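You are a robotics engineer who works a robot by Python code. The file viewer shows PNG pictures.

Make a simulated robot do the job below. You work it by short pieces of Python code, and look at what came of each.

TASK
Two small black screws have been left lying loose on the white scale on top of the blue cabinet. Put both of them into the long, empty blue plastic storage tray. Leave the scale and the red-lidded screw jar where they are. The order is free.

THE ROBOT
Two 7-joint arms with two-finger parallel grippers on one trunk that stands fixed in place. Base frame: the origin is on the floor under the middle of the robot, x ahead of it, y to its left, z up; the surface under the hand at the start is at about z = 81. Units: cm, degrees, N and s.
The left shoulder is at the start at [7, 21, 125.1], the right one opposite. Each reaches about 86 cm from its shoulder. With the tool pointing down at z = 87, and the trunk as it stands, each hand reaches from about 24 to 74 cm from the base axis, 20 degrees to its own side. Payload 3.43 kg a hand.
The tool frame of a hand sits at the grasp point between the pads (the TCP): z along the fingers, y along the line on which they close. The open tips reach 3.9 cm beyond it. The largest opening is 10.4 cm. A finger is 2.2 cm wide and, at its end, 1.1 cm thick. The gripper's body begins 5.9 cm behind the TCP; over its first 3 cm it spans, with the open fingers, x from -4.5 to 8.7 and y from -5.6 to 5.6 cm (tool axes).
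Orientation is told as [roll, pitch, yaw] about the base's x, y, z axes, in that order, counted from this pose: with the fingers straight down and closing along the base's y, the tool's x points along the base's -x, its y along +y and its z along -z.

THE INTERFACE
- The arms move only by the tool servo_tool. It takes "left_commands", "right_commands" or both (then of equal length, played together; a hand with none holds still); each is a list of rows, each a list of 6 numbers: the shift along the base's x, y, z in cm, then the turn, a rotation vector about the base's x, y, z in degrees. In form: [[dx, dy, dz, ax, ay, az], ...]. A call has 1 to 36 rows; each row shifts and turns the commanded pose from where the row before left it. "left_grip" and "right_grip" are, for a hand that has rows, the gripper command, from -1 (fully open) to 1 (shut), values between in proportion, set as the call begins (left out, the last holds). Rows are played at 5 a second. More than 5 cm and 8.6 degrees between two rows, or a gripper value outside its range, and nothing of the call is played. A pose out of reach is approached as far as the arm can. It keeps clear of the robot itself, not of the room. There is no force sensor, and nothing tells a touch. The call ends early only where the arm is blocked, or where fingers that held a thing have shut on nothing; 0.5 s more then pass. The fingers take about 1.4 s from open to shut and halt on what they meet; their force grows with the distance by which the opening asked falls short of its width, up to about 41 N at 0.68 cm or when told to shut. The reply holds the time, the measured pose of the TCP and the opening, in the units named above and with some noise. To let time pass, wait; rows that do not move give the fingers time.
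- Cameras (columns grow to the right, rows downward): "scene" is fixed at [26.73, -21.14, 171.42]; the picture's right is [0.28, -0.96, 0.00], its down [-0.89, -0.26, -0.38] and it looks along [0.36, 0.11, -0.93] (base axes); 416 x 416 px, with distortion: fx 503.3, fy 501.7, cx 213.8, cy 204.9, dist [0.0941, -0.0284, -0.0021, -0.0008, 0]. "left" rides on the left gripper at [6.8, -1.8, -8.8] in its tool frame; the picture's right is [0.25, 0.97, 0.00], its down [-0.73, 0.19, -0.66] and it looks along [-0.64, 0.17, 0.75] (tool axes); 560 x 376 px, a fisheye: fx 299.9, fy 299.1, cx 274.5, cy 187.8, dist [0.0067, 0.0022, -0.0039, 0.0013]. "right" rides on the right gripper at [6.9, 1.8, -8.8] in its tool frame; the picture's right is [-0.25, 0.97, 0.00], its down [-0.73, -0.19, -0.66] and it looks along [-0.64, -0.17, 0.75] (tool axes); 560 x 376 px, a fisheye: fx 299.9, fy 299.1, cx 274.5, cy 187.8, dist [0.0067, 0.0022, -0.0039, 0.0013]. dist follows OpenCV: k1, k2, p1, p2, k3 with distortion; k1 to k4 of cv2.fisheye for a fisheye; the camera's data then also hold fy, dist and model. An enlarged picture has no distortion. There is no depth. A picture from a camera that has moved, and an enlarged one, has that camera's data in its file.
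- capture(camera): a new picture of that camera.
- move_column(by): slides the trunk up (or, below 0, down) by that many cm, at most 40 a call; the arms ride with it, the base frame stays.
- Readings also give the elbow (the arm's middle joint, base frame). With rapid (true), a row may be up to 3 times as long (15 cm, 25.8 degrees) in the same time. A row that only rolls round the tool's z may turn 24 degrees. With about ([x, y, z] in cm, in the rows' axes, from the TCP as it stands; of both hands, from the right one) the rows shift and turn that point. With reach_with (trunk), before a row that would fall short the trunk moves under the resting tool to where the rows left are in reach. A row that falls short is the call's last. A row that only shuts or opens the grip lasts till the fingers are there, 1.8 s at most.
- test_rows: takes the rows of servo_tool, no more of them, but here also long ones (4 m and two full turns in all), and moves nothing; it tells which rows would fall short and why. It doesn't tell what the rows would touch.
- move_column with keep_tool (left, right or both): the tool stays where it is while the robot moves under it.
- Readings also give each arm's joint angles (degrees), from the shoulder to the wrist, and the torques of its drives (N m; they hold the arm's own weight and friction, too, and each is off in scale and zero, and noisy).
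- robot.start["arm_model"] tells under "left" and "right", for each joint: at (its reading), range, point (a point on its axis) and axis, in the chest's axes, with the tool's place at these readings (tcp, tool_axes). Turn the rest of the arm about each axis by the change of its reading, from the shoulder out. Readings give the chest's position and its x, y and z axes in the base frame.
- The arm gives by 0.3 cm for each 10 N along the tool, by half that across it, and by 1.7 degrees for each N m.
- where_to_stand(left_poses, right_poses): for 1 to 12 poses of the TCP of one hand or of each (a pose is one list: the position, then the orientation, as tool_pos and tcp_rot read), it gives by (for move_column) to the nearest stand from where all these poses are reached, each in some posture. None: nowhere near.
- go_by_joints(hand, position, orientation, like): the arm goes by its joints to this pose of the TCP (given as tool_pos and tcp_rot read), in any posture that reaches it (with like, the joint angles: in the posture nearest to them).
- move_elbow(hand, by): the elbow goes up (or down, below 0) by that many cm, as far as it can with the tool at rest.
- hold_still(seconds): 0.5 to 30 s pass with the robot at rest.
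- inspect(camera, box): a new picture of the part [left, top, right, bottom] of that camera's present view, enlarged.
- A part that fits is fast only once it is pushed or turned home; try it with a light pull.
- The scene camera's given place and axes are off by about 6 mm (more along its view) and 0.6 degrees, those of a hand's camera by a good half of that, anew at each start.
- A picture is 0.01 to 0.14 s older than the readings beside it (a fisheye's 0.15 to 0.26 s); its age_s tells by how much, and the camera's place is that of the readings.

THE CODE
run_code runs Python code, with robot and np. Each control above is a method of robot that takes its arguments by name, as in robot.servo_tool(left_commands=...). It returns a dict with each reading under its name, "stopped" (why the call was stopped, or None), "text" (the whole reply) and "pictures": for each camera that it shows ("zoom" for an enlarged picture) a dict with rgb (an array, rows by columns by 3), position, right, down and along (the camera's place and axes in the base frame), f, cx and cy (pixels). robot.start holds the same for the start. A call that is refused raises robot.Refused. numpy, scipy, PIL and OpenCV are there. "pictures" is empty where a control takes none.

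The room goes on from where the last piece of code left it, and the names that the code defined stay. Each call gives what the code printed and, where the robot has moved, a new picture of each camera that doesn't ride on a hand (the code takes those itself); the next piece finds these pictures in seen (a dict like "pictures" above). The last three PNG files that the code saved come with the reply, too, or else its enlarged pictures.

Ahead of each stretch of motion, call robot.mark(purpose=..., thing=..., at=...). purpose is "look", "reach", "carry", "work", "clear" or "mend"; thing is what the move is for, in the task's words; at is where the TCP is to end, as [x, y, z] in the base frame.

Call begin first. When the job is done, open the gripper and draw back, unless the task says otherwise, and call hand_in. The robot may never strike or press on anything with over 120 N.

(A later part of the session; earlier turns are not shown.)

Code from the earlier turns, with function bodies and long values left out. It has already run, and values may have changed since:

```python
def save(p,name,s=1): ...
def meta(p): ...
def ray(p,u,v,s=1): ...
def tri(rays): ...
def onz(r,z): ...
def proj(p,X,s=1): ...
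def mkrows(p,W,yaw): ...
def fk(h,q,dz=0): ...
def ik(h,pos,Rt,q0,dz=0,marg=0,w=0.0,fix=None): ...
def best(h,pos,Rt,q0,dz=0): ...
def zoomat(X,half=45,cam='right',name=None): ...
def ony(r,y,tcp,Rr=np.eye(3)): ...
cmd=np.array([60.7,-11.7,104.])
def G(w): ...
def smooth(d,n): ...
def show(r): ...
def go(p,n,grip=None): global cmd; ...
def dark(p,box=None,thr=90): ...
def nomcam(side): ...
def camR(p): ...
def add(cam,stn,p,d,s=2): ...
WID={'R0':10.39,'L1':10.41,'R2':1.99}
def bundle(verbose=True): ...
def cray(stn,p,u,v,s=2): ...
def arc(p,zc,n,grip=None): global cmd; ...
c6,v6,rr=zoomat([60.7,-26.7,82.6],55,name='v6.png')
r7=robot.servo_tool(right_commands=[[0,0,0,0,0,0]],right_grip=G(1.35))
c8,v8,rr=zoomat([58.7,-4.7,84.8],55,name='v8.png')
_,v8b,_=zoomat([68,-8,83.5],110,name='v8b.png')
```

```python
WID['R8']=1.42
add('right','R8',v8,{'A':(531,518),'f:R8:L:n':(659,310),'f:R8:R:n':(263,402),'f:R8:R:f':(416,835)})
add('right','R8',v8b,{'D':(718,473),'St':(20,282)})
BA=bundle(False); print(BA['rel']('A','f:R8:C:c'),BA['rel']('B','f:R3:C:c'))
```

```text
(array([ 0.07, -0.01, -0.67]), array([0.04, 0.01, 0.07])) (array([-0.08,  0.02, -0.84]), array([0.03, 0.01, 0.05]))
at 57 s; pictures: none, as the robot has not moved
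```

```python
r9=go(cmd+[0.03,0,-1.10],3)
c9,v9,rr=zoomat([58.7,-4.7,83.6],55,name='v9.png')
r10=robot.servo_tool(right_commands=[[0,0,0,0,0,0]],right_grip=1); show(r10)
c10,v10,rr=zoomat([58.7,-4.7,83.6],55,name='v10.png')
```

```text
{'stopped': None, 'clock': 59.2, 'right_tool_pos': [59.24, -5.02, 85.1], 'right_tcp_rot': [0.0, 0.1, -0.1], 'right_gripper_width': 1.37, 'right_joint angles': [86.5, 0.6, -117.7, 55.0, -64.6, 12.3, 148.1], 'right_joint torques': [22.05, -1.61, 4.62, -1.57, -0.09, -0.06, 0.08], 'chest position': [0.62, 0.09, 125.04]}
{'stopped': None, 'clock': 60.2, 'right_tool_pos': [59.24, -5.02, 85.1], 'right_tcp_rot': [0.0, 0.1, -0.1], 'right_gripper_width': 0.44, 'right_joint angles': [86.5, 0.6, -117.8, 54.9, -64.6, 12.4, 148.0], 'right_joint torques': [22.12, -1.08, 4.76, -1.48, -0.15, -0.03, 0.17], 'chest position': [0.61, 0.09, 125.04]}
at 60 s; pictures: scene, v9.png, v10.png
```

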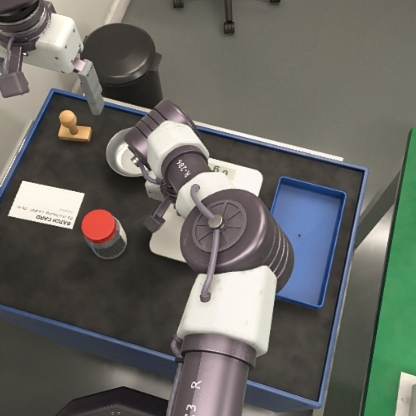

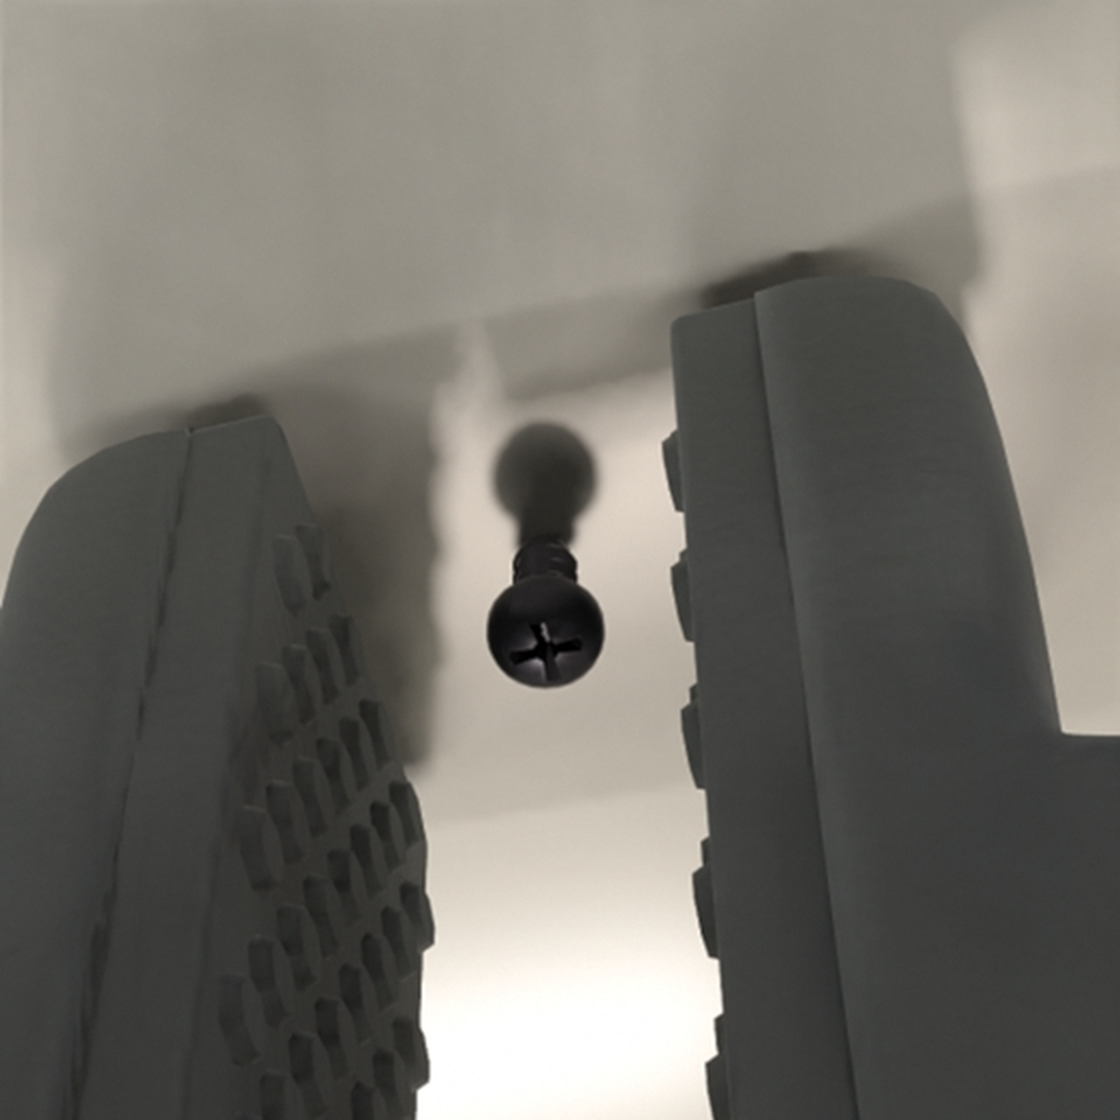

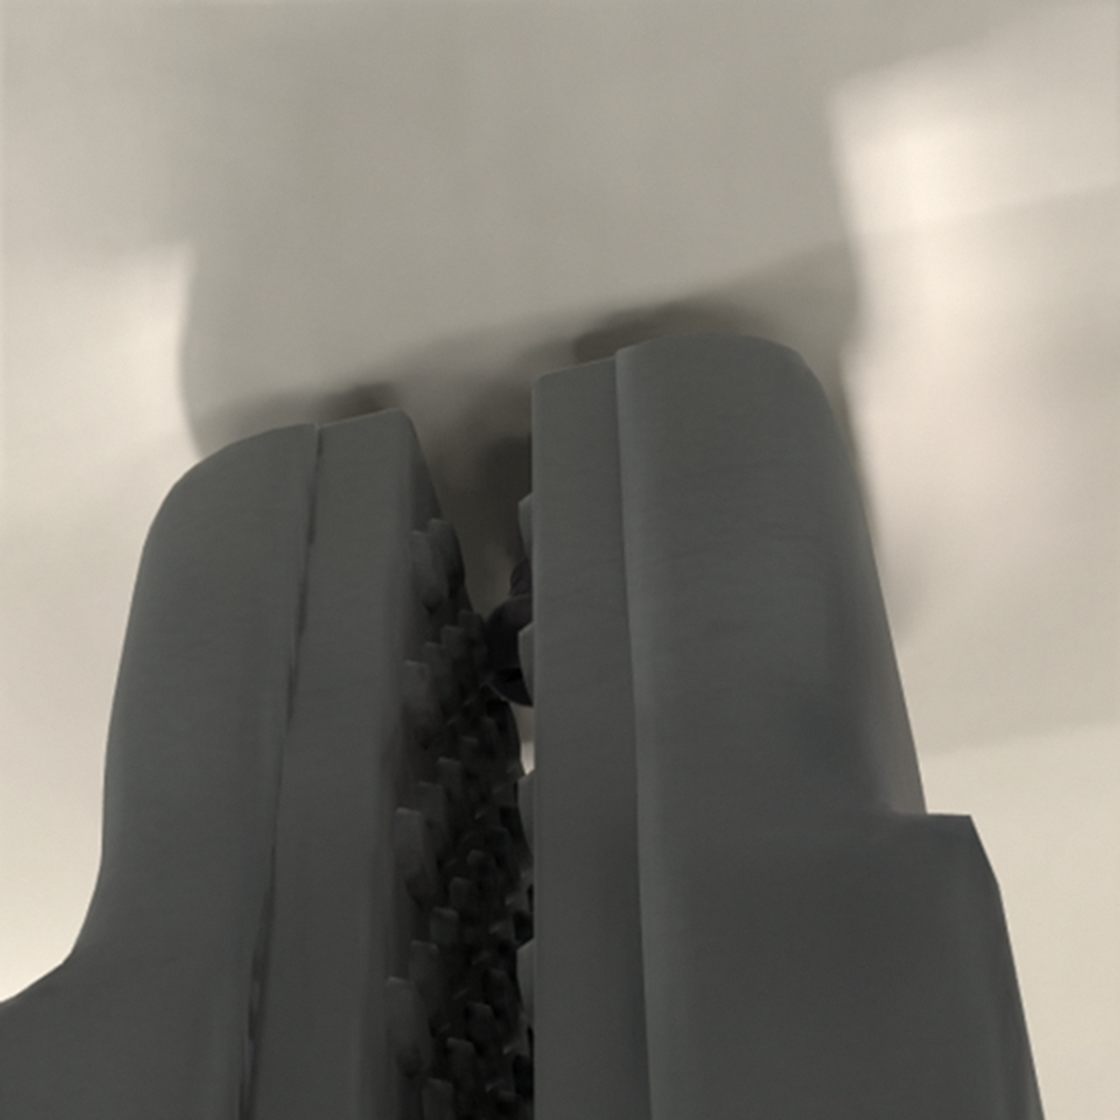

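```python
robot.mark(purpose='carry',thing='second screw into the blue storage tray',at=[57.2,-27,83.8])
r11=arc([57.2,-27,83.8],91.5,19)
c11,v11,rr=zoomat([56.7,-26.7,82.2],55,name='v11.png')
```

```text
every row is in reach top 90.3
{'stopped': None, 'clock': 64.8, 'right_tool_pos': [57.26, -27.04, 83.81], 'right_tcp_rot': [0.1, 0.1, -0.1], 'right_gripper_width': 0.44, 'right_joint angles': [88.9, 29.5, -122.7, 72.0, -57.6, 8.7, 135.4], 'right_joint torques': [20.48, -0.88, 5.39, -1.4, -0.21, -0.06, 0.19], 'chest position': [0.62, -0.16, 125.14]}
at 65 s; pictures: scene, v11.png
```

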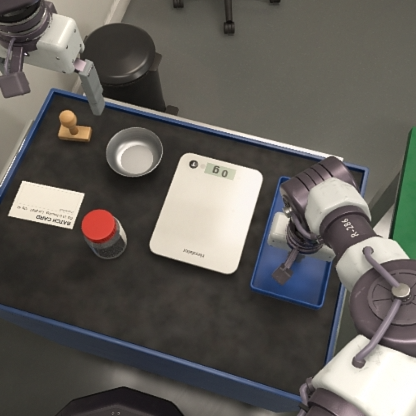

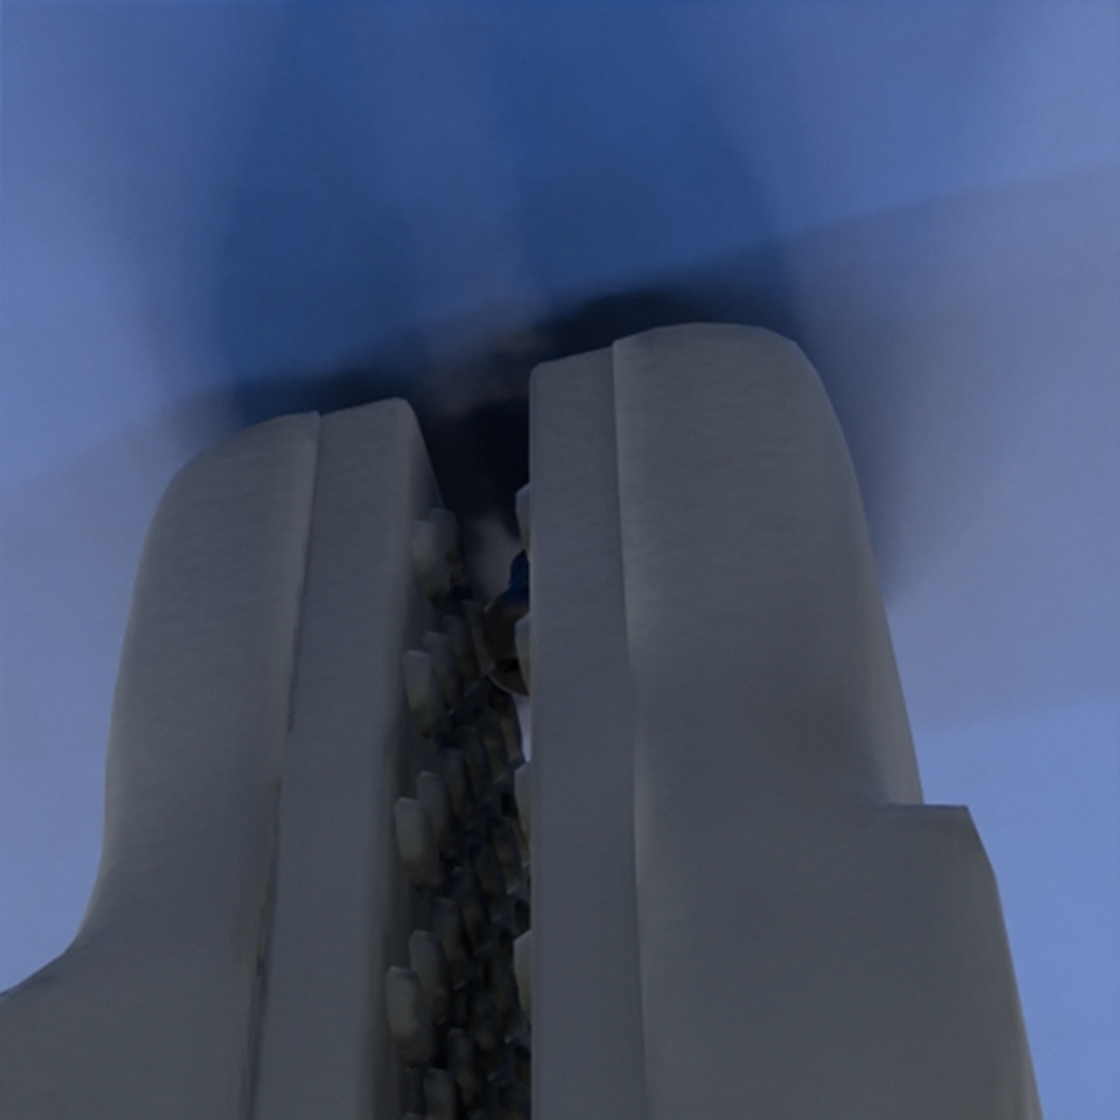

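```python
robot.mark(purpose='clear',thing='second screw, let go in the blue tray',at=[57.2,-27,104])
r12=robot.servo_tool(right_commands=[[0,0,0,0,0,0]],right_grip=G(1.35)); show(r12)
print(robot.test_rows(right_commands=[[0,0,20.2,0,0,0]])['text'])
go([57.2,-27,91],5)
go([57.2,-27,104],7,-1)
c13,v13,rr=zoomat([58.7,-26.7,82.2],60,name='v13.png'); save(c13,'c13.png',2)
_,s13,_=zoomat([59,-20,82],90,cam='scene',name='s13.png')
```

```text
{'stopped': None, 'clock': 65.4, 'right_tool_pos': [57.27, -27.03, 83.79], 'right_tcp_rot': [0.1, 0.1, -0.1], 'right_gripper_width': 1.39, 'right_joint angles': [88.9, 29.4, -122.7, 71.9, -57.6, 8.8, 135.3], 'right_joint torques': [20.53, -0.4, 5.22, -1.13, -0.19, -0.04, 0.12], 'chest position': [0.63, -0.15, 125.14]}
every row is in reach
{'stopped': None, 'clock': 66.8, 'right_tool_pos': [57.11, -27.08, 91.05], 'right_tcp_rot': [0.1, 0.1, -0.1], 'right_gripper_width': 1.39, 'right_joint angles': [97.8, 32.1, -121.6, 79.2, -64.0, 11.4, 137.9], 'right_joint torques': [21.08, -1.68, 6.18, -1.55, -0.27, 0.02, 0.05], 'chest position': [0.69, -0.08, 125.08]}
{'stopped': None, 'clock': 68.7, 'right_tool_pos': [57.16, -27.11, 104.1], 'right_tcp_rot': [-0.1, 0.0, 0.0], 'right_gripper_width': 10.38, 'right_joint angles': [113.4, 32.5, -121.4, 83.3, -73.9, 21.2, 138.4], 'right_joint torques': [20.51, -3.38, 6.11, -2.85, -0.23, 0.04, 0.04], 'chest position': [0.68, -0.08, 125.07]}
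at 69 s; pictures: scene, v13.png, c13.png, s13.png
```

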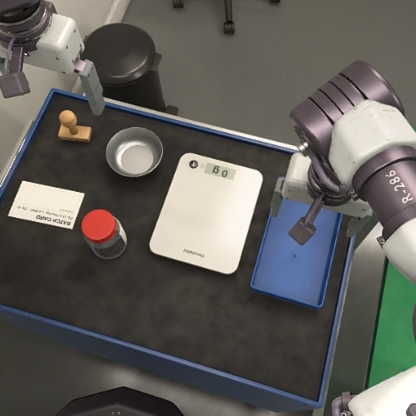

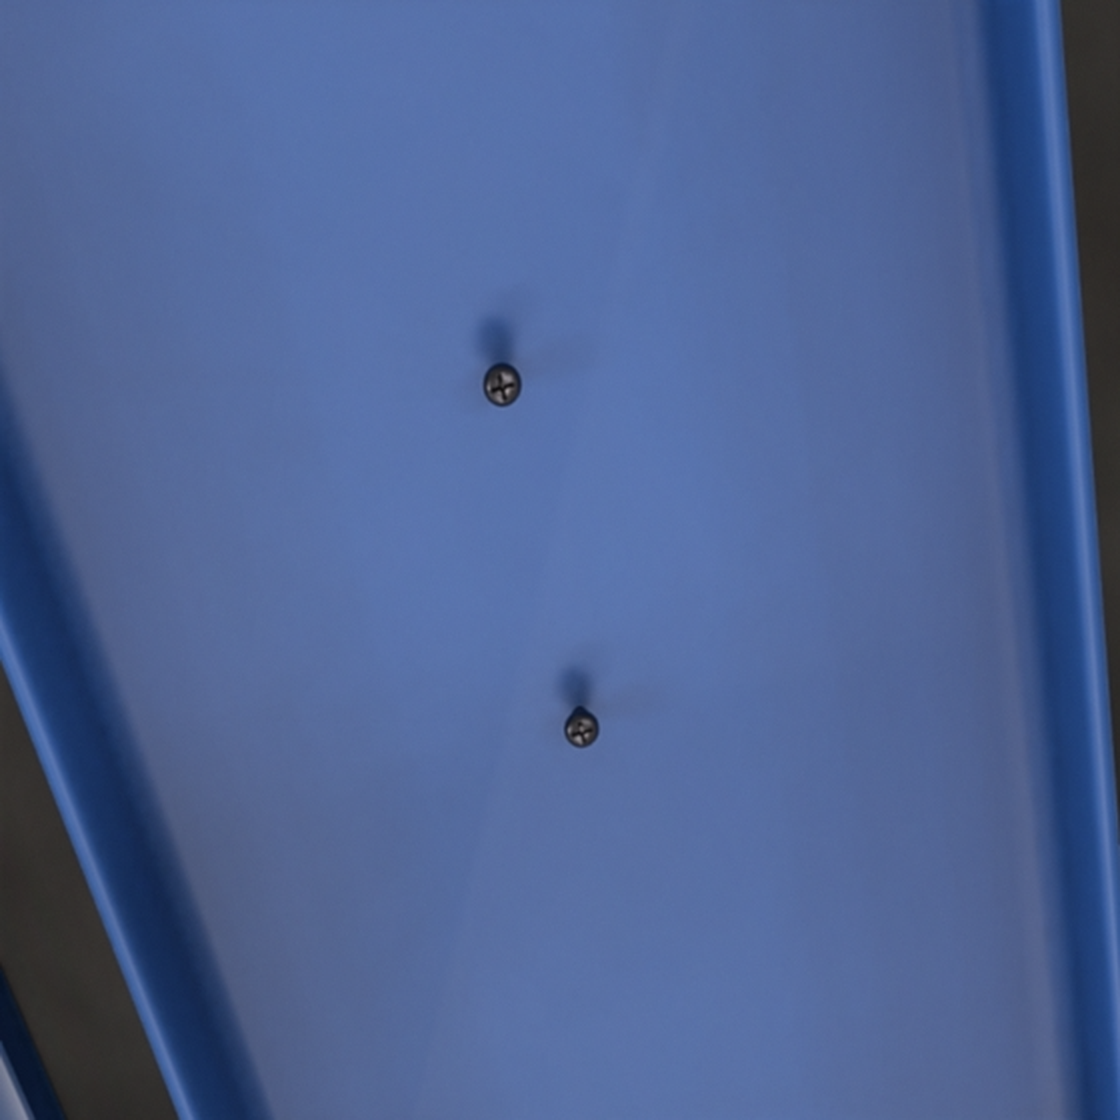

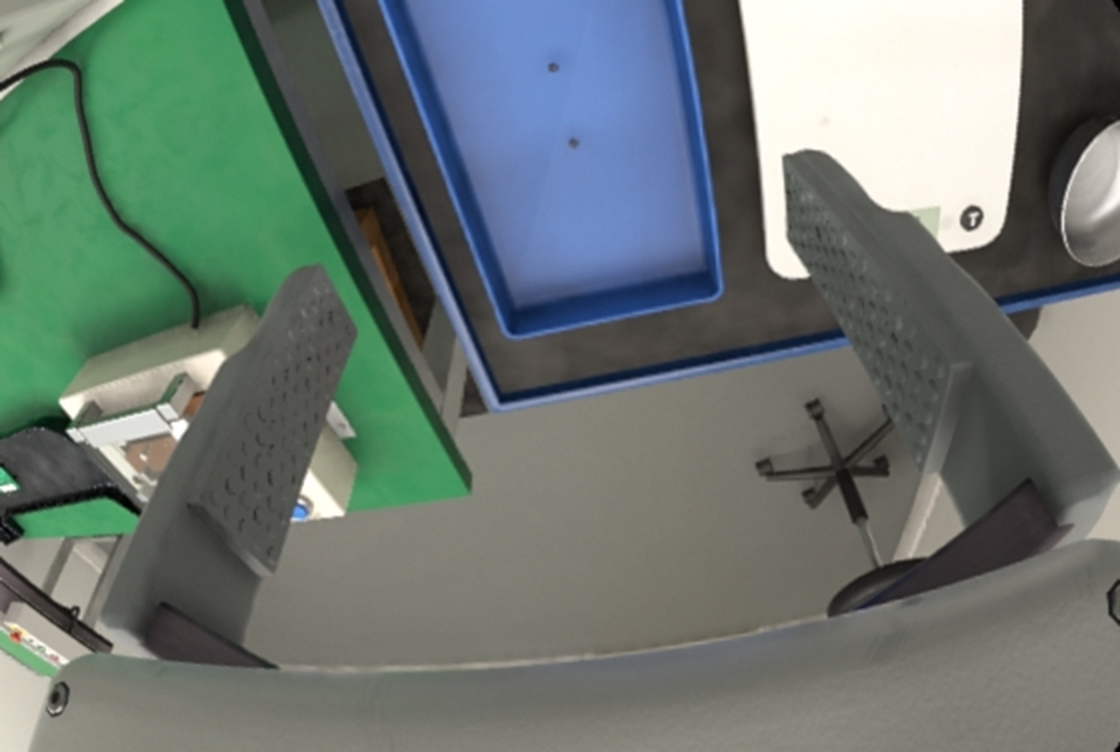

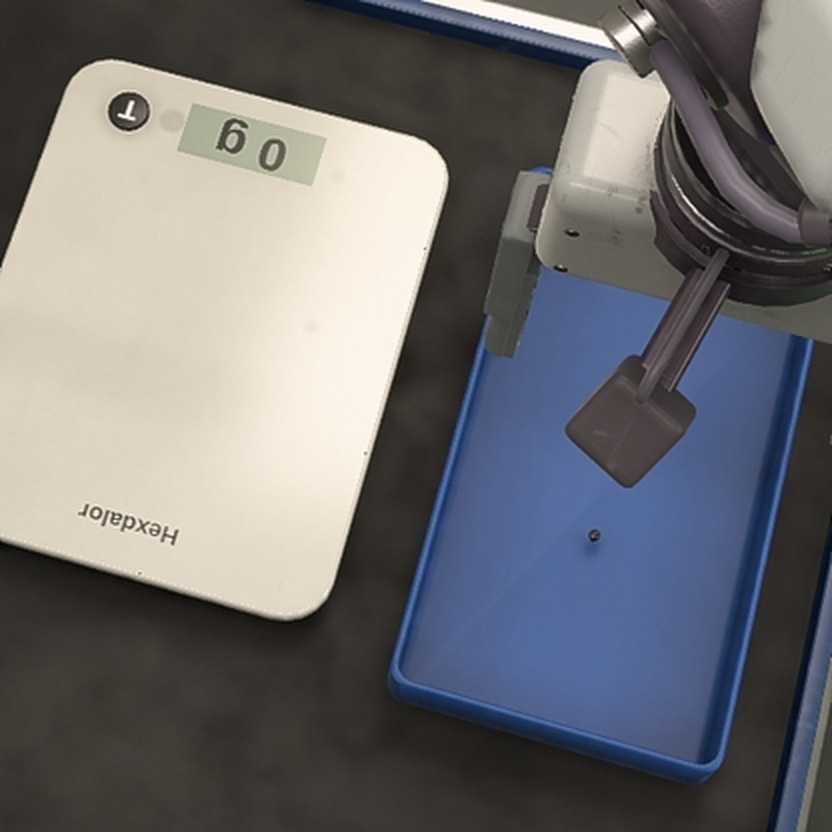

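Request:
hand_in()

```text
Handed in.
```

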